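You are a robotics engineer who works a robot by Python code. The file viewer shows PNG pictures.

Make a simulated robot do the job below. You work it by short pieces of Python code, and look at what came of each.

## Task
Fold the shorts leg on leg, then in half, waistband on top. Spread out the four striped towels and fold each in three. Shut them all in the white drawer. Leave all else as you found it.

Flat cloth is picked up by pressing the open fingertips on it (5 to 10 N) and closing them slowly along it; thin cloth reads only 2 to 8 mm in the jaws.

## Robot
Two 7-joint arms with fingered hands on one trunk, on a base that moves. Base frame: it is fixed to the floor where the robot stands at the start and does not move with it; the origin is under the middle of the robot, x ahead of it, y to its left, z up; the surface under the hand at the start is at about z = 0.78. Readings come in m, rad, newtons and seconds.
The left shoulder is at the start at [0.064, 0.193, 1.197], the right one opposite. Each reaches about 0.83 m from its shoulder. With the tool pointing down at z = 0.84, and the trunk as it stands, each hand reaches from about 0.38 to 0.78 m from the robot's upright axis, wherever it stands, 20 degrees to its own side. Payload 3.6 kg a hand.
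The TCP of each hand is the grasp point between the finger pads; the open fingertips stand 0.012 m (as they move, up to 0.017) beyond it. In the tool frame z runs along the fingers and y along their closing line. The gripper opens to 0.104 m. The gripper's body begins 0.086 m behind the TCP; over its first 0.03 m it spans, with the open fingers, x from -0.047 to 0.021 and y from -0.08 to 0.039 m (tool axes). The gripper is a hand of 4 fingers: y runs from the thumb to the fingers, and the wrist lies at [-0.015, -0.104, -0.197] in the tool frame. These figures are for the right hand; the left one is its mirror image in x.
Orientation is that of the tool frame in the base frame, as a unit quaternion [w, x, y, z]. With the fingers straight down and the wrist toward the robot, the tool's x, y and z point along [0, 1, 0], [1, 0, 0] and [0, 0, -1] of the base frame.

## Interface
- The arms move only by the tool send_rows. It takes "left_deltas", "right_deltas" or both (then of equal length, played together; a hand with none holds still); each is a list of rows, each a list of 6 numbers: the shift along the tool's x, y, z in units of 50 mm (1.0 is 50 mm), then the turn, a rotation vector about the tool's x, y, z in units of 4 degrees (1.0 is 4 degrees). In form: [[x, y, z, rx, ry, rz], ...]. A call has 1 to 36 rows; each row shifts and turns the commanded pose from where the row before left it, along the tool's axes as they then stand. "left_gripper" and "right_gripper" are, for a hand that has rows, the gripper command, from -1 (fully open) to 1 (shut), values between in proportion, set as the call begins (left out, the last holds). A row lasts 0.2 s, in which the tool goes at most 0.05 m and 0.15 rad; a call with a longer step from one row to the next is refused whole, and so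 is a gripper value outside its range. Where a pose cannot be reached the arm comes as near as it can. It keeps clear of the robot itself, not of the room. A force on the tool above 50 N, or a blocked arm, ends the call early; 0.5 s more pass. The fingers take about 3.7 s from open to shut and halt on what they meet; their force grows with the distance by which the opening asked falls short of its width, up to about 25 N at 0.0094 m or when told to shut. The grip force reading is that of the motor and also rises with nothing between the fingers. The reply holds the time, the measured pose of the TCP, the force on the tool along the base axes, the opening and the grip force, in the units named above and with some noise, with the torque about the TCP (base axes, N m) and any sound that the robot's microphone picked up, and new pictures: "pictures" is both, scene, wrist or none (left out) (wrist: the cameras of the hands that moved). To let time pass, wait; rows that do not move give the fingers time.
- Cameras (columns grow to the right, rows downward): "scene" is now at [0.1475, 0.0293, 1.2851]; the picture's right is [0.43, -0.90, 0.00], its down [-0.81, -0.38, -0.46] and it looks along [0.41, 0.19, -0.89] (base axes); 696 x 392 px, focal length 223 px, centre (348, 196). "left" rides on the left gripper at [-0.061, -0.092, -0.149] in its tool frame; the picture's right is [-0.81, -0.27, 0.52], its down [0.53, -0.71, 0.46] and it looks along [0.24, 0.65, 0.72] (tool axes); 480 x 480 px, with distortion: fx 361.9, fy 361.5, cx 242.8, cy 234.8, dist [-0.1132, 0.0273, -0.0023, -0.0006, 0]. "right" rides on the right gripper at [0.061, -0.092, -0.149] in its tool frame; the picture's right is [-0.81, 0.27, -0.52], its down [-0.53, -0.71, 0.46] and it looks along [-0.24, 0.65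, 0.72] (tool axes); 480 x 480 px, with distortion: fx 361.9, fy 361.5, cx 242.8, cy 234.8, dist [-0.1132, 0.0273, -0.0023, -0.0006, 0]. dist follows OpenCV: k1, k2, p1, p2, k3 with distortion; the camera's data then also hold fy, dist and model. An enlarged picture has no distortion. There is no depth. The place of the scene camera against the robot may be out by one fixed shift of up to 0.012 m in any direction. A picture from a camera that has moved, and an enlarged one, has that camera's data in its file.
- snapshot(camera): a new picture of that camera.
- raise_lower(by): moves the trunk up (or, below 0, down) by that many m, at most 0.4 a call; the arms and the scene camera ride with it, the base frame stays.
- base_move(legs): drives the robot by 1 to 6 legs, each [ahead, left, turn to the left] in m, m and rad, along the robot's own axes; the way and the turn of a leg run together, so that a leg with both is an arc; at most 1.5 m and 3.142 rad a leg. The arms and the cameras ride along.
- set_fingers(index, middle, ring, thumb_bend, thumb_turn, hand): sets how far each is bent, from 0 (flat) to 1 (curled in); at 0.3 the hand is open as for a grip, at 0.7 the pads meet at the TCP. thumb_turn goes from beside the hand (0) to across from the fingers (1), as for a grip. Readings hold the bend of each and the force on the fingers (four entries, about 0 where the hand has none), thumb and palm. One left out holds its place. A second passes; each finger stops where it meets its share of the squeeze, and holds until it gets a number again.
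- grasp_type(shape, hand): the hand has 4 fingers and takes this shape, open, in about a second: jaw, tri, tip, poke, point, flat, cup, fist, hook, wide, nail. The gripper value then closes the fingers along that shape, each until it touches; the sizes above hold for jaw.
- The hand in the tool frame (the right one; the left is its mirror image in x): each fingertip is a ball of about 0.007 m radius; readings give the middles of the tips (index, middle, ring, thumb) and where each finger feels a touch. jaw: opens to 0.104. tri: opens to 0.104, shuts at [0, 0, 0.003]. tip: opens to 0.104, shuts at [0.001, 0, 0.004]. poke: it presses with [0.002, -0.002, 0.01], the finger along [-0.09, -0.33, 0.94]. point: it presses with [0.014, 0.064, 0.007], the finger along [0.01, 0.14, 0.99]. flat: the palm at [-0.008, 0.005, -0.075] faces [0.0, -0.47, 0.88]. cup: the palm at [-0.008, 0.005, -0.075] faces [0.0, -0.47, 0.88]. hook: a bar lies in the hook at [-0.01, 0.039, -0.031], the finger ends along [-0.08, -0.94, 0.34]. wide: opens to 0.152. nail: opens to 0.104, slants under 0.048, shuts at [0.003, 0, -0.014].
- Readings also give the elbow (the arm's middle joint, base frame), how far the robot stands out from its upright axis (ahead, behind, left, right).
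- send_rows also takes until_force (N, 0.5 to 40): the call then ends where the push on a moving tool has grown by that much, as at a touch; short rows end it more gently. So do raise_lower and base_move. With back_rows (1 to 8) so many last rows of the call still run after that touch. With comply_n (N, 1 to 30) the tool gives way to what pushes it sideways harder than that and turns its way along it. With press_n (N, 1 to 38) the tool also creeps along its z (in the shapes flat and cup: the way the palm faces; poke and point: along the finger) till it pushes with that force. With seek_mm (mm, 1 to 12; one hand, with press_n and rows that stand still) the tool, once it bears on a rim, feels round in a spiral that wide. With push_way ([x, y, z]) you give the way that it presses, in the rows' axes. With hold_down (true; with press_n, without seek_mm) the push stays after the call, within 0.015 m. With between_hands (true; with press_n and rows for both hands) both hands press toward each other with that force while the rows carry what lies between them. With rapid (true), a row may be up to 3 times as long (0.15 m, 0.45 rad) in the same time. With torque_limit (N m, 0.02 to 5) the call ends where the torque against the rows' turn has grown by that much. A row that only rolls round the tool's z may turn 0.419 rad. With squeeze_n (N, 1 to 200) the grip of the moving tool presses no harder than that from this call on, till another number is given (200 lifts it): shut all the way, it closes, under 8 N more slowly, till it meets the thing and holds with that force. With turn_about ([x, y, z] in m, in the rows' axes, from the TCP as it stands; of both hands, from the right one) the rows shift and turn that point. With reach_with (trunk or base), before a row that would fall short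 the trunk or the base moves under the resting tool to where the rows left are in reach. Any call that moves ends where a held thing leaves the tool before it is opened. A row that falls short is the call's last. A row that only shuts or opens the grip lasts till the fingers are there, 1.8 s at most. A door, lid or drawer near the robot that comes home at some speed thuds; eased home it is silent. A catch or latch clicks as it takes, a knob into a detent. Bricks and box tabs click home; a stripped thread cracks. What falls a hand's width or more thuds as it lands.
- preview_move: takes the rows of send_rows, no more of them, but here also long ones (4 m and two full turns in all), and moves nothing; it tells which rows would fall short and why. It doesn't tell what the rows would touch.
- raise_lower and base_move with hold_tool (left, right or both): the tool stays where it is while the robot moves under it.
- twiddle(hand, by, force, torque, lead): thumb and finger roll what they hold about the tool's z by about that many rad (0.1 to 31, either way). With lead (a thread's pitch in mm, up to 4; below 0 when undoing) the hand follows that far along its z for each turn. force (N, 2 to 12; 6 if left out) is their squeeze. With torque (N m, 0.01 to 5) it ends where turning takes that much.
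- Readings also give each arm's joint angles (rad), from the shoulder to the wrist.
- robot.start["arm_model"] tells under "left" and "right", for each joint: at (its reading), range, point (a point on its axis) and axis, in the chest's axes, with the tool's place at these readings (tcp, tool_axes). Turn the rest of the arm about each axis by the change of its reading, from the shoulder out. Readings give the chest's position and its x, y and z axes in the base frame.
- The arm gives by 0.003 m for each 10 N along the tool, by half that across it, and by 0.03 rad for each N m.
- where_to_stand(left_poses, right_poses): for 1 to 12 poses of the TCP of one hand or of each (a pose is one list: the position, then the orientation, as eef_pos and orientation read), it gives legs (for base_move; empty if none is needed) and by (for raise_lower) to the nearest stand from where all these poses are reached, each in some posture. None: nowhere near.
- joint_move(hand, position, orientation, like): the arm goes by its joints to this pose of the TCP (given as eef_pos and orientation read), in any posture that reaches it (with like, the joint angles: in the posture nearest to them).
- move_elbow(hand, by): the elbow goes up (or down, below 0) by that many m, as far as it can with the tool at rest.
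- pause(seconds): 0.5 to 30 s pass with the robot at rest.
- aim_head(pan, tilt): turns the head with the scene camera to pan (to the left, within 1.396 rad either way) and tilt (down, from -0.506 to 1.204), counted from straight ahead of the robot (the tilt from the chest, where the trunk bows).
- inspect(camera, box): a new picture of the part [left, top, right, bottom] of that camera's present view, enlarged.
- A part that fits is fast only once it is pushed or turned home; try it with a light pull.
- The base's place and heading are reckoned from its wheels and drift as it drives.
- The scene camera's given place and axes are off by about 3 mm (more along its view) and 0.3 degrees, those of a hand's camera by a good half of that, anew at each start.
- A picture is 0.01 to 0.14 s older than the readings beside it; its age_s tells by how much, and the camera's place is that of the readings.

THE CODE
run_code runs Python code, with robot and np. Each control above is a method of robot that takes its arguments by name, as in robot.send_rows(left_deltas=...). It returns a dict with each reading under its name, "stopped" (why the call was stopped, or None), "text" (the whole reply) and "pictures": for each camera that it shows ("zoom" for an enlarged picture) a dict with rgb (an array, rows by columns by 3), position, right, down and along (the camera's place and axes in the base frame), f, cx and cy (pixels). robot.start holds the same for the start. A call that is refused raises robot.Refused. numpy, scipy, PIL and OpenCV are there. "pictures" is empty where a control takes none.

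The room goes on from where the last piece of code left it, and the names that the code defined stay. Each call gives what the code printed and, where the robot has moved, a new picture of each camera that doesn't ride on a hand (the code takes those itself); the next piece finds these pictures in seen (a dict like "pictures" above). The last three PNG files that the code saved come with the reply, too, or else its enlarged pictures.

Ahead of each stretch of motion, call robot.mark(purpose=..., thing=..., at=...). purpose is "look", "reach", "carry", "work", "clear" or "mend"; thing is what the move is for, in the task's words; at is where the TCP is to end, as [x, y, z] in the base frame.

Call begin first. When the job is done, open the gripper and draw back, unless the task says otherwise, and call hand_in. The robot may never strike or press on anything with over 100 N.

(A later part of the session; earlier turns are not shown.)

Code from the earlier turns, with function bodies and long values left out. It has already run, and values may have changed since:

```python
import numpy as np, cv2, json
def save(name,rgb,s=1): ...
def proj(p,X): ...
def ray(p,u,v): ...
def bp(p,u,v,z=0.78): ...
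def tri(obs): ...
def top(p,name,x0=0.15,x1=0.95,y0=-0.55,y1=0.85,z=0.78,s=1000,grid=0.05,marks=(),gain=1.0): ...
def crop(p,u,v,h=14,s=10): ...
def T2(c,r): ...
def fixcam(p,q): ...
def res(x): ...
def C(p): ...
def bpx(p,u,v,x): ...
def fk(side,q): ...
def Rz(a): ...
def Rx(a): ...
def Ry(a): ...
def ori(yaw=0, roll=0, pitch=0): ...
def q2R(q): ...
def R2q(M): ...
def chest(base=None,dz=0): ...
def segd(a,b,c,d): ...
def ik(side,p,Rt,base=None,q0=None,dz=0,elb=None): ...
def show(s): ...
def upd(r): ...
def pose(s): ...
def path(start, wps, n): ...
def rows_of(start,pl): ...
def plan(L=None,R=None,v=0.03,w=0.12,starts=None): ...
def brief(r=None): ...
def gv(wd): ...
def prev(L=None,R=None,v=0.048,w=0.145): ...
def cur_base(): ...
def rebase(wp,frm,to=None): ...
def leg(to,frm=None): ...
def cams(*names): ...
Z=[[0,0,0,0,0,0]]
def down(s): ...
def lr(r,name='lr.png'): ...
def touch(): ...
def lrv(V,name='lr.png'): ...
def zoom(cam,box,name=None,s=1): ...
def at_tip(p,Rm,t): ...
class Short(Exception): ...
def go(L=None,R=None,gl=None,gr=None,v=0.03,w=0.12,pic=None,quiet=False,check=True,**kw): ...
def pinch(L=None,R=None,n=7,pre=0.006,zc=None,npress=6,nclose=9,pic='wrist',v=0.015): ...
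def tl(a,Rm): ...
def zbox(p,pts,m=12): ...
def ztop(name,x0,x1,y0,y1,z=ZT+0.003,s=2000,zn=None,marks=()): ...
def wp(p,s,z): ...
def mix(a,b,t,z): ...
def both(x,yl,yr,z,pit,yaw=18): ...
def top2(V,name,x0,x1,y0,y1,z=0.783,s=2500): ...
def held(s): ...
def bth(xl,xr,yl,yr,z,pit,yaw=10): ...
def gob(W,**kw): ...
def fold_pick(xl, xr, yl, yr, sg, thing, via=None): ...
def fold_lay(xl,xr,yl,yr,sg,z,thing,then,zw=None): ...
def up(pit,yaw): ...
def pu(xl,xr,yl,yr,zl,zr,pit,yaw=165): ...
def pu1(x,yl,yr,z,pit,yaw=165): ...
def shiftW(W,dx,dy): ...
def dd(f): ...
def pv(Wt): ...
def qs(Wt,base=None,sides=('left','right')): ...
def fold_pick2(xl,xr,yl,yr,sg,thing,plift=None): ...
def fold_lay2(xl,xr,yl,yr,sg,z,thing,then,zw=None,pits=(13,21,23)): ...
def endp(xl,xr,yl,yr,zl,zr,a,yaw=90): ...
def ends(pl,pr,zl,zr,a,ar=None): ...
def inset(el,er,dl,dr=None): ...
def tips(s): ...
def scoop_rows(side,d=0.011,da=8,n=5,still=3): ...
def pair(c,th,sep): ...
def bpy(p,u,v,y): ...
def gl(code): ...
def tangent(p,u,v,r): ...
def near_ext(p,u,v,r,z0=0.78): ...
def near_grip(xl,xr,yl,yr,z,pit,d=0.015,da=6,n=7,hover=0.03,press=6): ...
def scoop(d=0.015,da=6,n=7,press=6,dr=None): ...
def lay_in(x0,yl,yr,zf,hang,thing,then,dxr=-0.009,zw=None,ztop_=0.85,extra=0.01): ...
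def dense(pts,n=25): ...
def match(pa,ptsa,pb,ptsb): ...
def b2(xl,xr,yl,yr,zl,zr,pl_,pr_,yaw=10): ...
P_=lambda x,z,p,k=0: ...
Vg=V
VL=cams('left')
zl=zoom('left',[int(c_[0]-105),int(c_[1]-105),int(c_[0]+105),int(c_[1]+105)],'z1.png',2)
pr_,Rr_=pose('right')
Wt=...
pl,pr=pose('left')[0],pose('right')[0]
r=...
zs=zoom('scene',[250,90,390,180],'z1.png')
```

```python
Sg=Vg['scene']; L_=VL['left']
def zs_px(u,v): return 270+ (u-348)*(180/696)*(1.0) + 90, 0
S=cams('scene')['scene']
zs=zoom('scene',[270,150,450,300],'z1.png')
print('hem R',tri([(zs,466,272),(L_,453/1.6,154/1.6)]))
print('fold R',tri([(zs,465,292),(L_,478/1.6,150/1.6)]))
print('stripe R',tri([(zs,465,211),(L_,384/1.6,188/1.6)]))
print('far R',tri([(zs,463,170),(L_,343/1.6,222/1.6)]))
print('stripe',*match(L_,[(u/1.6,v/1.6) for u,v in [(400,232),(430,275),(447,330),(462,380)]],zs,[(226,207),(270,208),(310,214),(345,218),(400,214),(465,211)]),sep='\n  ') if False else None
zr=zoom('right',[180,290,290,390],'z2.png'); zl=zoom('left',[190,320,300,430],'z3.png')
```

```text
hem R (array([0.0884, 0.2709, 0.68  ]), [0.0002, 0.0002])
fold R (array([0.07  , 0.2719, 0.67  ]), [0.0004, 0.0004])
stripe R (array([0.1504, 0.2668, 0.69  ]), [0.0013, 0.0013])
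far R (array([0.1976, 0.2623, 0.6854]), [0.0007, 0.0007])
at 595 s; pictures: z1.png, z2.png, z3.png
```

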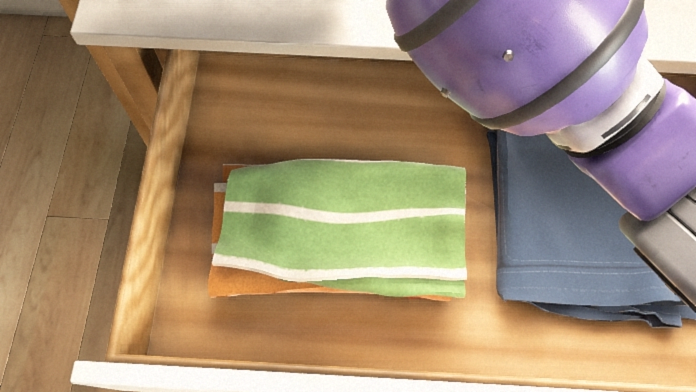

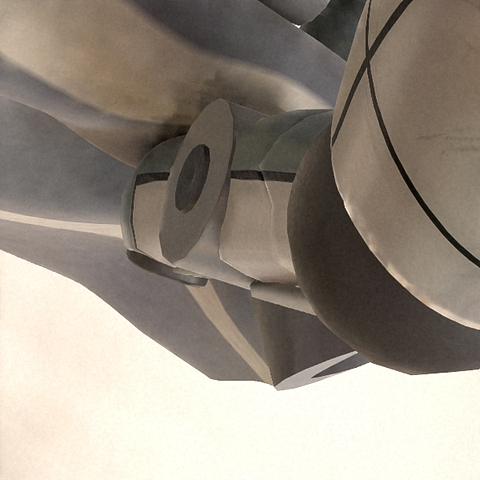

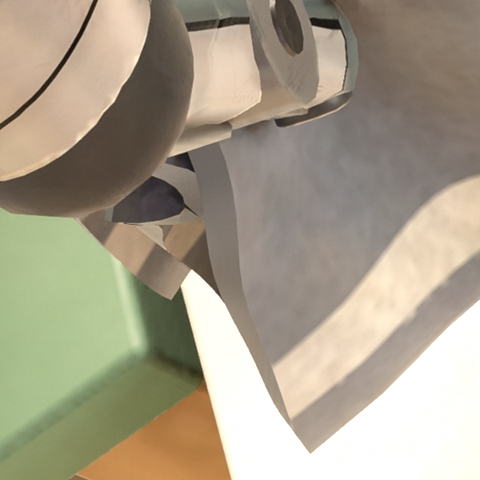

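```python
yl,yr=0.473,0.308
P_=lambda x,z,p,k=0: bth(x,x-0.004,yl+k,yr+k,z,p)
Wd=[P_(0.27,0.885,-22,0.07),P_(0.218,0.835,-22,0.01),P_(0.208,0.772,-19),P_(0.17,0.737,-17,0.001),P_(0.137,0.711,-14,0.002)]
pv(Wd)
r=gob(Wd,v=[0.024,0.022,0.016,0.013,0.01],pic='both'); lr(r)
zs=zoom('scene',[270,150,450,300],'z1.png')
```

```text
every row is in reach
L [0.1372 0.4746 0.712 ] F [0.9, 0.0, 0.4] w 0.0 gf 25.5 ff [0.0, 0.1, 0.1, 0.0, 0.1, 0.0] q [ 0.45  0.58 -1.12  2.05 -0.59 -1.13  1.2 ] el [-0.125, 0.769, 0.922]
R [0.1331 0.31   0.7113] F [0.3, 0.6, -0.3] w 0.0 gf 25.0 ff [0.0, 0.1, 0.1, 0.1, 0.1, 0.0] q [ 0.24  0.72 -0.86  2.11 -0.56 -0.93  1.15] el [-0.171, 0.046, 0.949]
t 600.4 base [-0.2001, 0.4208, 0.001] chest [-0.157, 0.4272, 1.2064] stopped None {"left joints allow a turn about the tool's z of": [1.92, -1.222], "right joints allow a turn about the tool's z of": [1.222, -1.745], 'stops so far': 1}
at 600 s; pictures: scene, lr.png, z1.png
```

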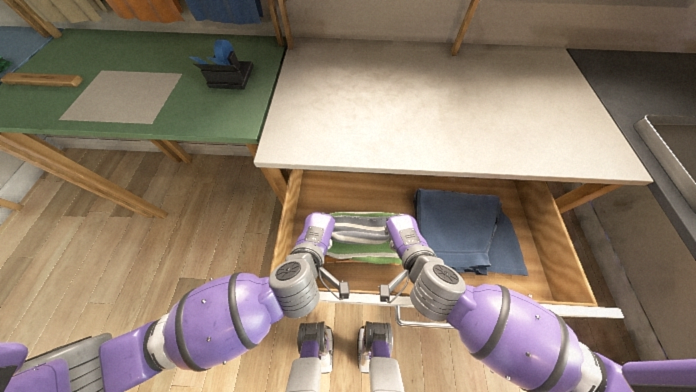

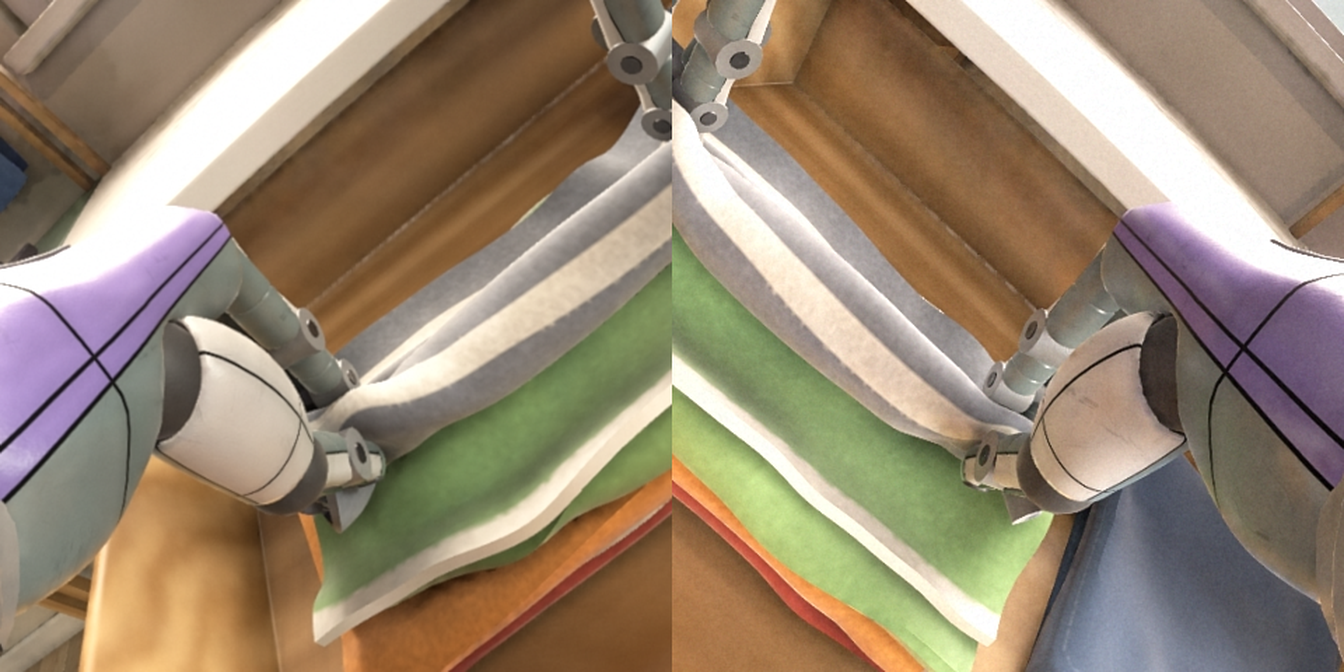

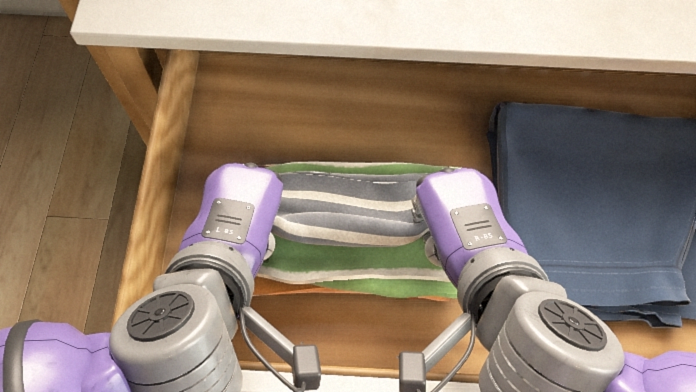

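```python
robot.mark(purpose='clear',thing='grey striped towel, let go',at=[0.09,0.26,0.80])
Wd=[P_(0.132,0.705,-14,0.002),P_(0.12,0.708,-9,0.002),P_(0.088,0.718,3,0.003),P_(0.088,0.765,-2,0.003),bth(0.115,0.09,0.56,0.235,0.80,-28)]
r=gob(Wd,gl=gv(0.04),gr=gv(0.04),v=[0.003,0.003,0.007,0.018,0.026],pic='both'); lr(r)
zs=zoom('scene',[270,150,450,300],'z1.png')
```

```text
L [0.1148 0.5604 0.7999] F [0.6, 0.5, 0.5] w 0.04 gf 0.1 ff [0.1, 0.0, 0.0, 0.1, 0.1, 0.0] q [ 0.29  0.95 -1.1   2.37 -0.92 -1.13  1.43] el [-0.158, 0.858, 0.996]
R [0.0905 0.2351 0.8005] F [-0.1, 0.0, 0.2] w 0.0404 gf 0.0 ff [0.1, 0.0, 0.0, 0.0, 0.0, 0.0] q [-0.1   1.1  -0.74  2.39 -1.04 -0.95  1.6 ] el [-0.204, -0.034, 1.051]
t 604.9 base [-0.2001, 0.4209, 0.001] chest [-0.157, 0.4272, 1.2067] stopped None {"left joints allow a turn about the tool's z of": [5.061, -1.745], "right joints allow a turn about the tool's z of": [1.396, -1.047], 'stops so far': 1}
at 605 s; pictures: scene, lr.png, z1.png
```

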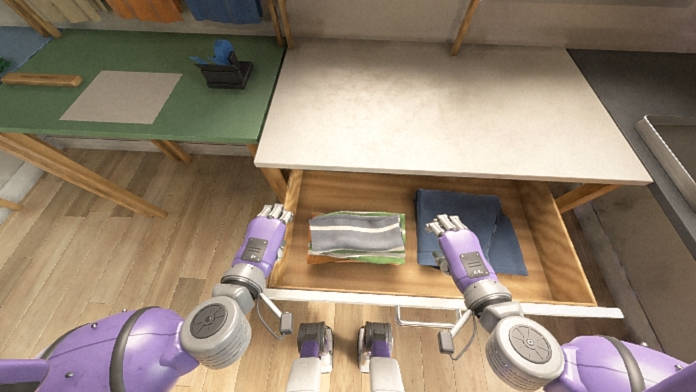

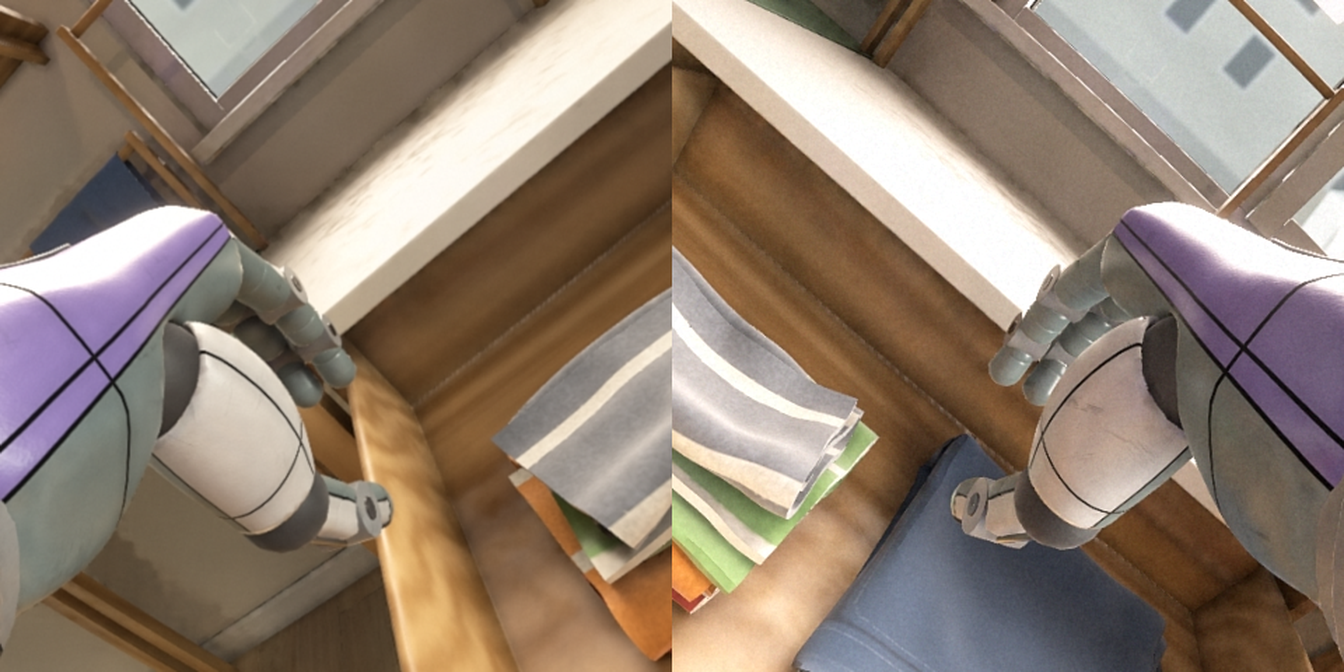

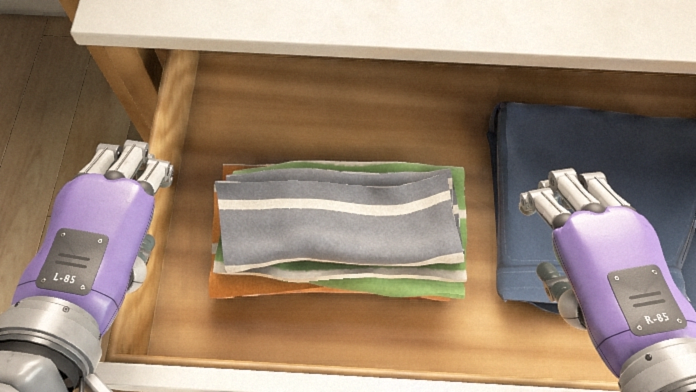

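```python
V=cams('scene','left','right'); S=V['scene']
print('far L',tri([(zs,216,181),(V['left'],493/1.4,440/1.4)]))
print('far R',tri([(zs,452,169),(V['right'],(857-672)/1.4,399/1.4)]))
print('near R',tri([(zs,462,250),(V['right'],(801-672)/1.4,487/1.4)]))
print('near L',tri([(zs,224,264),(V['left'],610/1.4,528/1.4)]))
print('front outer top',np.round([bp(S,u,v,0.75) for u,v in [(255,297),(420,306.5),(622,318)]],3).tolist(),'post',np.round(bp(S,461,312,0.698),3))
RP=Rz(-2.6)@tl(-60,ori(0))
dpush=np.array([1,-0.046,0]); dpush/=np.linalg.norm(dpush)
s0=np.array([-0.072,0.125,0.705])
pl,Rl=pose('left')
Lh=(np.array([0.13,0.60,0.83]),tl(-34,ori(-10)))
Rp=[(np.array([0.01,0.165,0.815]),tl(-52,ori(5))),(np.array([-0.07,0.13,0.795]),tl(-62,ori(0))),(s0,RP)]
pv(list(zip([Lh]*3,Rp))+[(Lh,(s0+dpush*d,RP)) for d in (0.1,0.2,0.3,0.36)])
```

```text
far L (array([0.1771, 0.5263, 0.7041]), [0.0001, 0.0001])
far R (array([0.191 , 0.2815, 0.6992]), [0.0037, 0.0037])
near R (array([0.1051, 0.278 , 0.7023]), [0.0002, 0.0002])
near L (array([0.09  , 0.5109, 0.7076]), [0.0005, 0.0005])
front outer top [[-0.017, 0.621, 0.75], [-0.036, 0.271, 0.75], [-0.059, -0.145, 0.75]] post [-0.047  0.163  0.698]
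every row is in reach
at 605 s; pictures: scene
```

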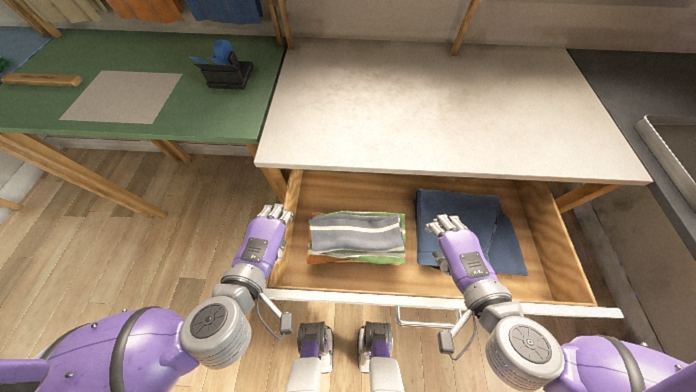

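```python
s0=np.array([-0.075,0.118,0.705])
robot.mark(purpose='reach',thing='white drawer, front',at=[float(x) for x in s0])
Rp=[(np.array([0.01,0.16,0.82]),tl(-52,ori(5))),(np.array([-0.078,0.122,0.805]),tl(-62,ori(0))),(s0,RP)]
r=go(L=[Lh]*3,R=Rp,gr=gv(0.014),v=[0.026,0.024,0.02],w=0.14)
robot.mark(purpose='work',thing='white drawer, push shut',at=[0.266,0.102,0.705])
r=go(R=[(s0+dpush*0.025,RP),(s0+dpush*0.045,RP),(s0+dpush*0.265,RP),(s0+dpush*0.30,RP)],v=[0.005,0.009,0.014,0.008]); touch()
V=cams('scene'); zs=zoom('scene',[240,140,580,260],'z1.png')
```

```text
L [0.1295 0.5997 0.8298] F [0.7, 0.6, 0.1] w 0.04 gf 0.0 ff [0.0, 0.0, 0.0, 0.0, 0.1, 0.1] q [ 0.24  1.11 -1.03  2.4  -1.03 -1.08  1.59] el [-0.156, 0.889, 1.038]
R [-0.0743  0.1175  0.7057] F [0.0, -0.3, 0.0] w 0.0128 gf 0.0 ff [0.0, 0.0, 0.0, 0.0, 0.0, 0.1] q [-0.25  0.72 -0.87  1.22 -2.11 -1.7   2.82] el [-0.283, 0.045, 0.994]
t 608.5 base [-0.2001, 0.4209, 0.001] chest [-0.157, 0.4273, 1.2067] stopped None {"left joints allow a turn about the tool's z of": [1.047, -2.094], "right joints allow a turn about the tool's z of": [0.349, -2.269], 'stops so far': 1}
L [0.1294 0.5997 0.8298] F [0.7, 0.6, 0.1] w 0.04 gf 0.1 ff [0.0, 0.0, 0.0, 0.0, 0.1, 0.0] q [ 0.24  1.11 -1.03  2.4  -1.03 -1.08  1.59] el [-0.157, 0.889, 1.038]
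R [0.2229 0.1028 0.7036] F [-2.7, -0.3, -0.1] w 0.012 gf 0.1 ff [2.6, 0.0, 0.0, 0.0, 0.0, 0.0] q [ 0.3   0.74 -0.79  1.24 -1.94 -1.1   2.79] el [-0.153, 0.041, 0.952]
t 614.7 base [-0.2001, 0.4209, 0.001] chest [-0.1571, 0.4273, 1.2067] stopped None {'right_touch': [[0.0028, 0.0149, 0.0122], None, None, None], "right joints allow a turn about the tool's z of": [5.061, -4.189], 'stops so far': 1}
left ff [0.0, 0.0, 0.0, 0.0, 0.1, 0.0] tips [[-0.0055, 0.0268, 0.0035], [0.0115, 0.0271, 0.004], [0.0266, 0.0277, -0.0003], [-0.0005, -0.0277, 0.0033]]
right ff [2.6, 0.0, 0.0, 0.0, 0.0, 0.0] tips [[0.0055, 0.0139, 0.0043], [-0.0111, 0.014, 0.0041], [-0.0277, 0.0147, -0.0002], [-0.0006, -0.0147, 0.0042]]
at 615 s; pictures: scene, z1.png
```

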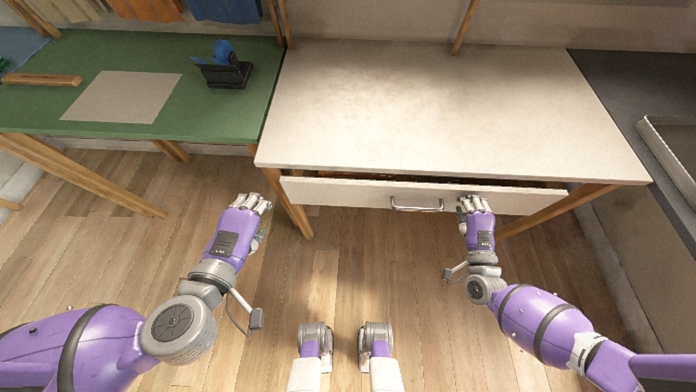

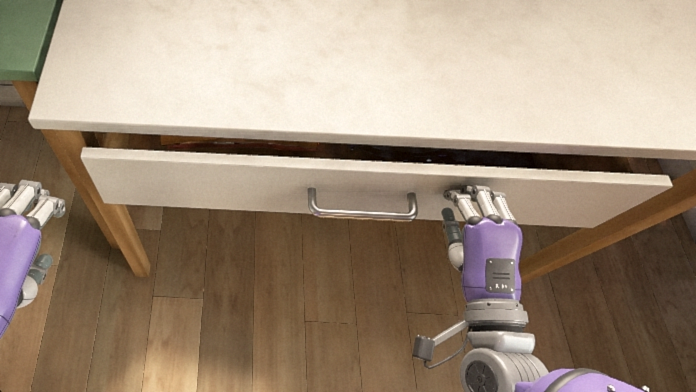

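```python
p1,R1=pose('right')
r=go(R=[(p1+dpush*0.06,R1)],v=0.004,until_force=8,pic='wrist'); touch()
print([l for l in r['text'].split('\n') if 'sound' in l or 'heard' in l or 'stopp' in l])
save('r.png',r['pictures']['right']['rgb'],1.4)
zs=zoom('scene',[240,140,580,260],'z1.png')
```

```text
L [0.1291 0.5997 0.8299] F [0.8, 0.5, 0.3] w 0.04 gf 0.0 ff [0.0, 0.0, 0.0, 0.1, 0.0, 0.1] q [ 0.24  1.11 -1.03  2.4  -1.03 -1.08  1.59] el [-0.157, 0.889, 1.038]
R [0.2697 0.1005 0.7034] F [-5.5, -0.3, 1.0] w 0.0128 gf 0.0 ff [4.2, 0.9, 0.0, 0.0, 0.0, 0.0] q [ 0.44  0.69 -0.81  1.13 -1.95 -1.04  2.83] el [-0.122, 0.053, 0.944]
t 618.0 base [-0.2001, 0.4208, 0.001] chest [-0.1576, 0.4273, 1.2067] stopped stopped in row 14 (right hand): the force on the tool changed by as much as was asked; the commanded pose now lies on the row's line, as far along as the tool got {'right_touch': [[0.0024, 0.0153, 0.0122], [-0.0124, 0.0333, 0.0011], None, None], "right joints allow a turn about the tool's z of": [5.411, -4.363], 'heard': 'thud', 'stops so far': 1, 'stopped in row 14 (right hand)': "the force on the tool changed by as much as was asked; the commanded pose now lies on the row's line, as far along as the tool got"}
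  OFF right [-0.0131  0.0005 -0.0002] 0.2
left ff [0.0, 0.0, 0.0, 0.1, 0.0, 0.1] tips [[-0.0055, 0.0268, 0.0035], [0.0115, 0.0271, 0.004], [0.0266, 0.0277, -0.0003], [-0.0005, -0.0277, 0.0033]]
right ff [4.2, 0.9, 0.0, 0.0, 0.0, 0.0] tips [[0.0055, 0.0139, 0.0043], [-0.0111, 0.014, 0.0041], [-0.0277, 0.0147, -0.0002], [-0.0006, -0.0147, 0.0042]]
['heard: thud', "stopped in row 14 (right hand): the force on the tool changed by as much as was asked; the commanded pose now lies on the row's line, as far along as the tool got"]
at 618 s; pictures: scene, r.png, z1.png
```

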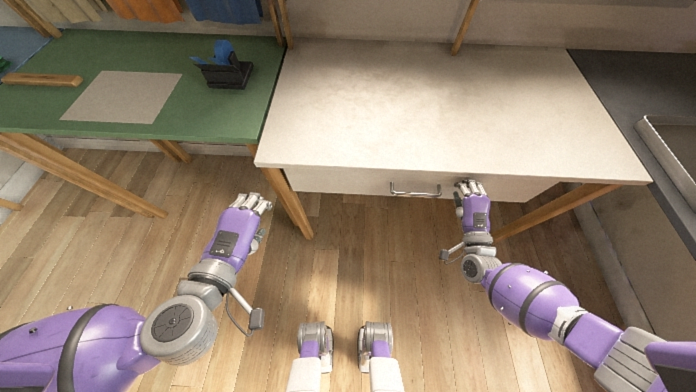

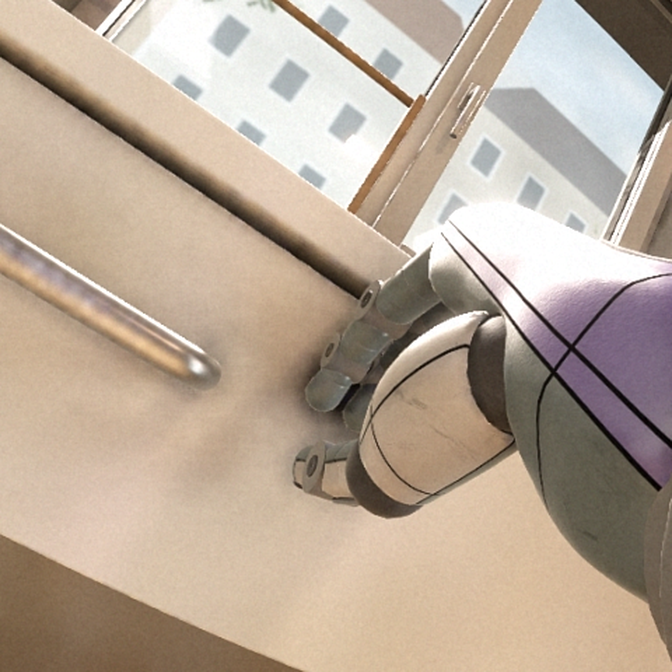

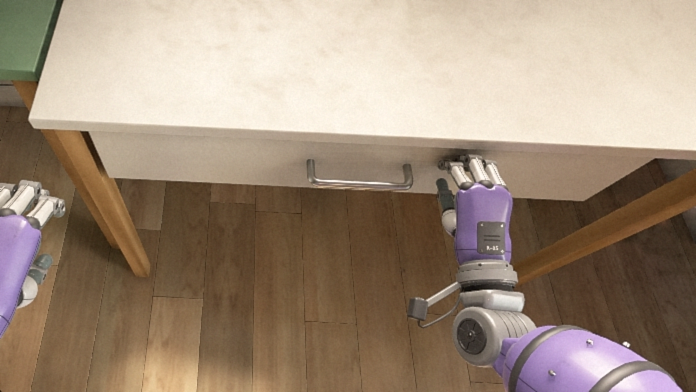

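```python
p1,R1=pose('right')
robot.mark(purpose='clear',thing='white drawer, shut',at=[0.13,0.13,0.76])
r=go(R=[(p1-dpush*0.03,R1)],v=0.014,quiet=True)
pl,Rl=pose('left')
r=go(L=[(pl+np.array([-0.005,0,0.005]),Rl)],R=[(np.array([0.135,0.125,0.755]),Rz(-2)@tl(-52,ori(0)))],gl=-1,gr=-1,v=0.012)
V=cams('scene','left','right'); lrv(V); save('sc.png',V['scene']['rgb'],2)
zs=zoom('scene',[240,140,580,260],'z1.png')
print('post feet',np.round([bp(zs,311,162,0.698),bp(zs,406,166,0.698)],3).tolist(),'bar',np.round(bp(zs,360,184,0.698),3))
print('table edge',np.round([bp(zs,311,130,0.78),bp(zs,406,135,0.78)],3).tolist())
```

```text
L [0.1245 0.5999 0.835 ] F [0.7, 0.6, 0.1] w 0.0984 gf 0.0 ff [0.1, 0.0, 0.0, 0.0, 0.1, 0.1] q [ 0.23  1.13 -1.03  2.43 -1.04 -1.1   1.59] el [-0.158, 0.891, 1.041]
R [0.1358 0.1252 0.755 ] F [-0.4, -0.2, -0.2] w 0.0984 gf 0.1 ff [0.0, 0.0, 0.0, 0.0, 0.0, 0.0] q [-0.04  0.98 -0.72  1.78 -1.72 -1.11  2.48] el [-0.209, -0.013, 1.02]
t 621.5 base [-0.2001, 0.4209, 0.001] chest [-0.1571, 0.4273, 1.2067] stopped None {"left joints allow a turn about the tool's z of": [1.047, -2.094], "right joints allow a turn about the tool's z of": [3.316, -3.665], 'stops so far': 1}
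post feet [[0.294, 0.29, 0.698], [0.287, 0.152, 0.698]] bar [0.257 0.224 0.698]
table edge [[0.294, 0.305, 0.78], [0.286, 0.183, 0.78]]
at 621 s; pictures: scene, lr.png, sc.png, z1.png
```

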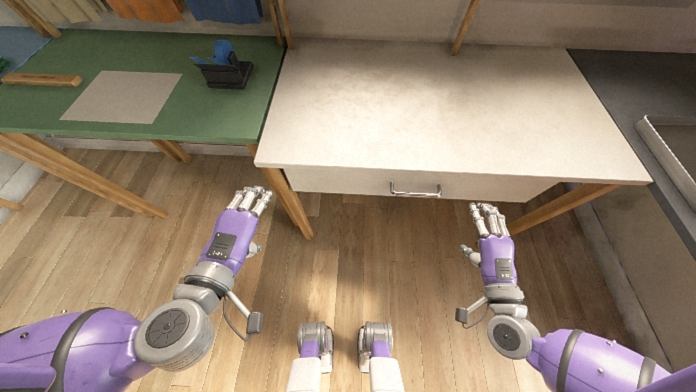

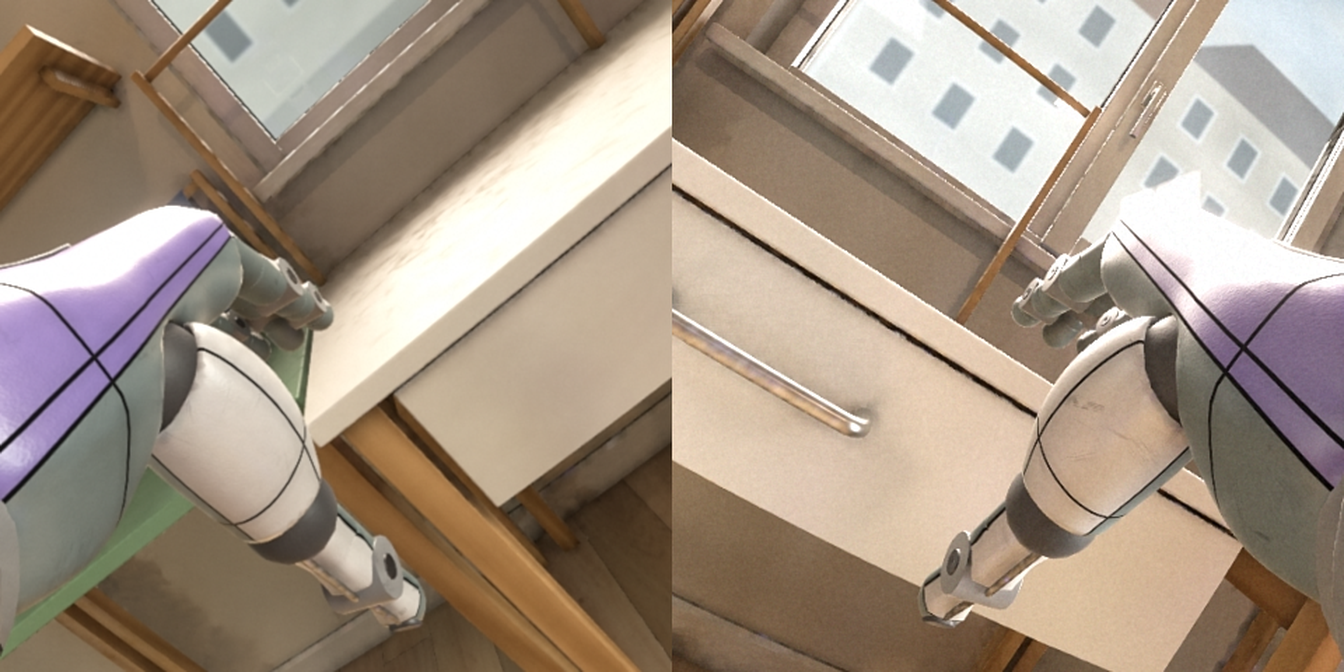

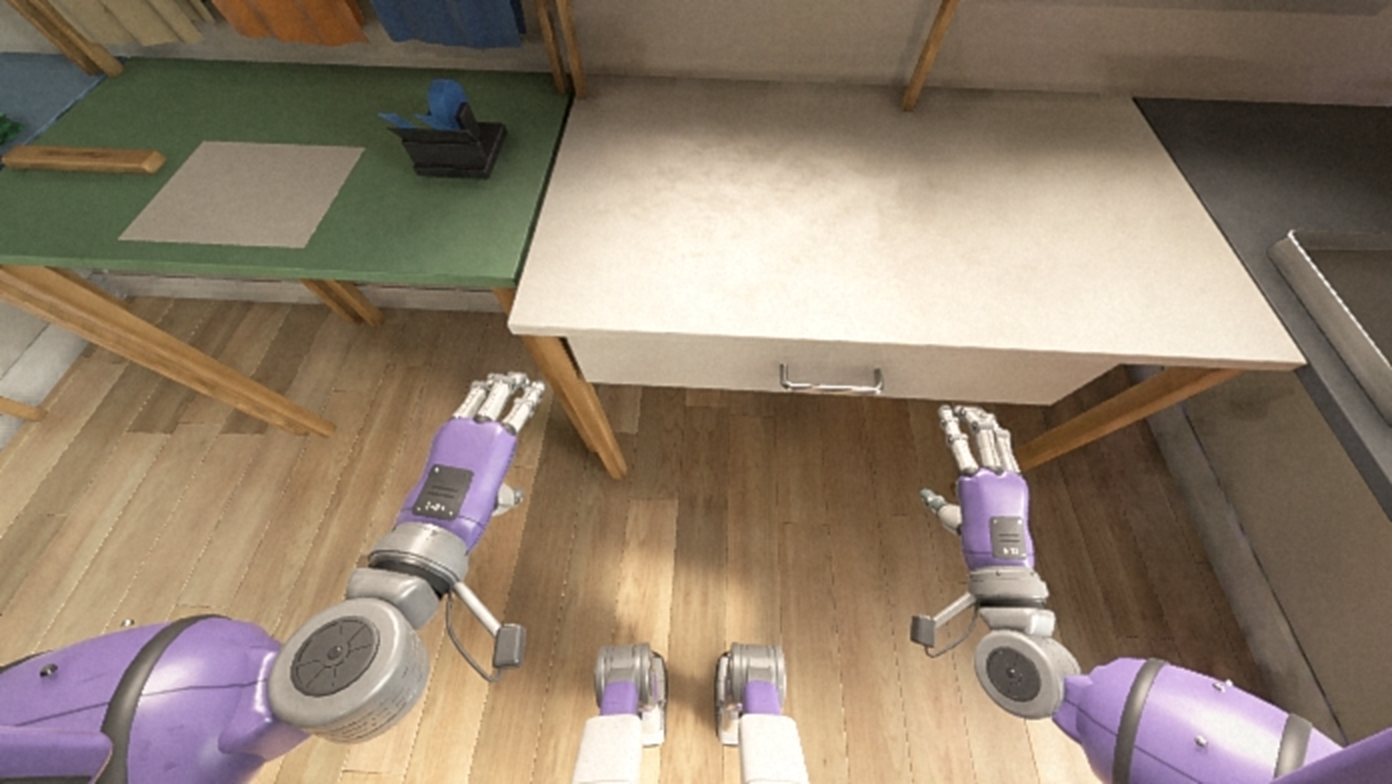

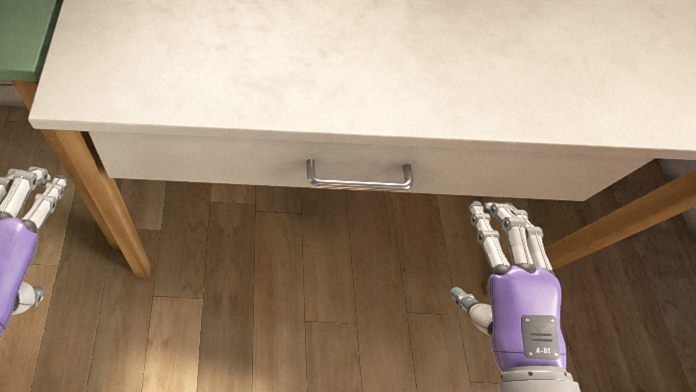

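Request:
hand_in()

```text
Handed in.
```

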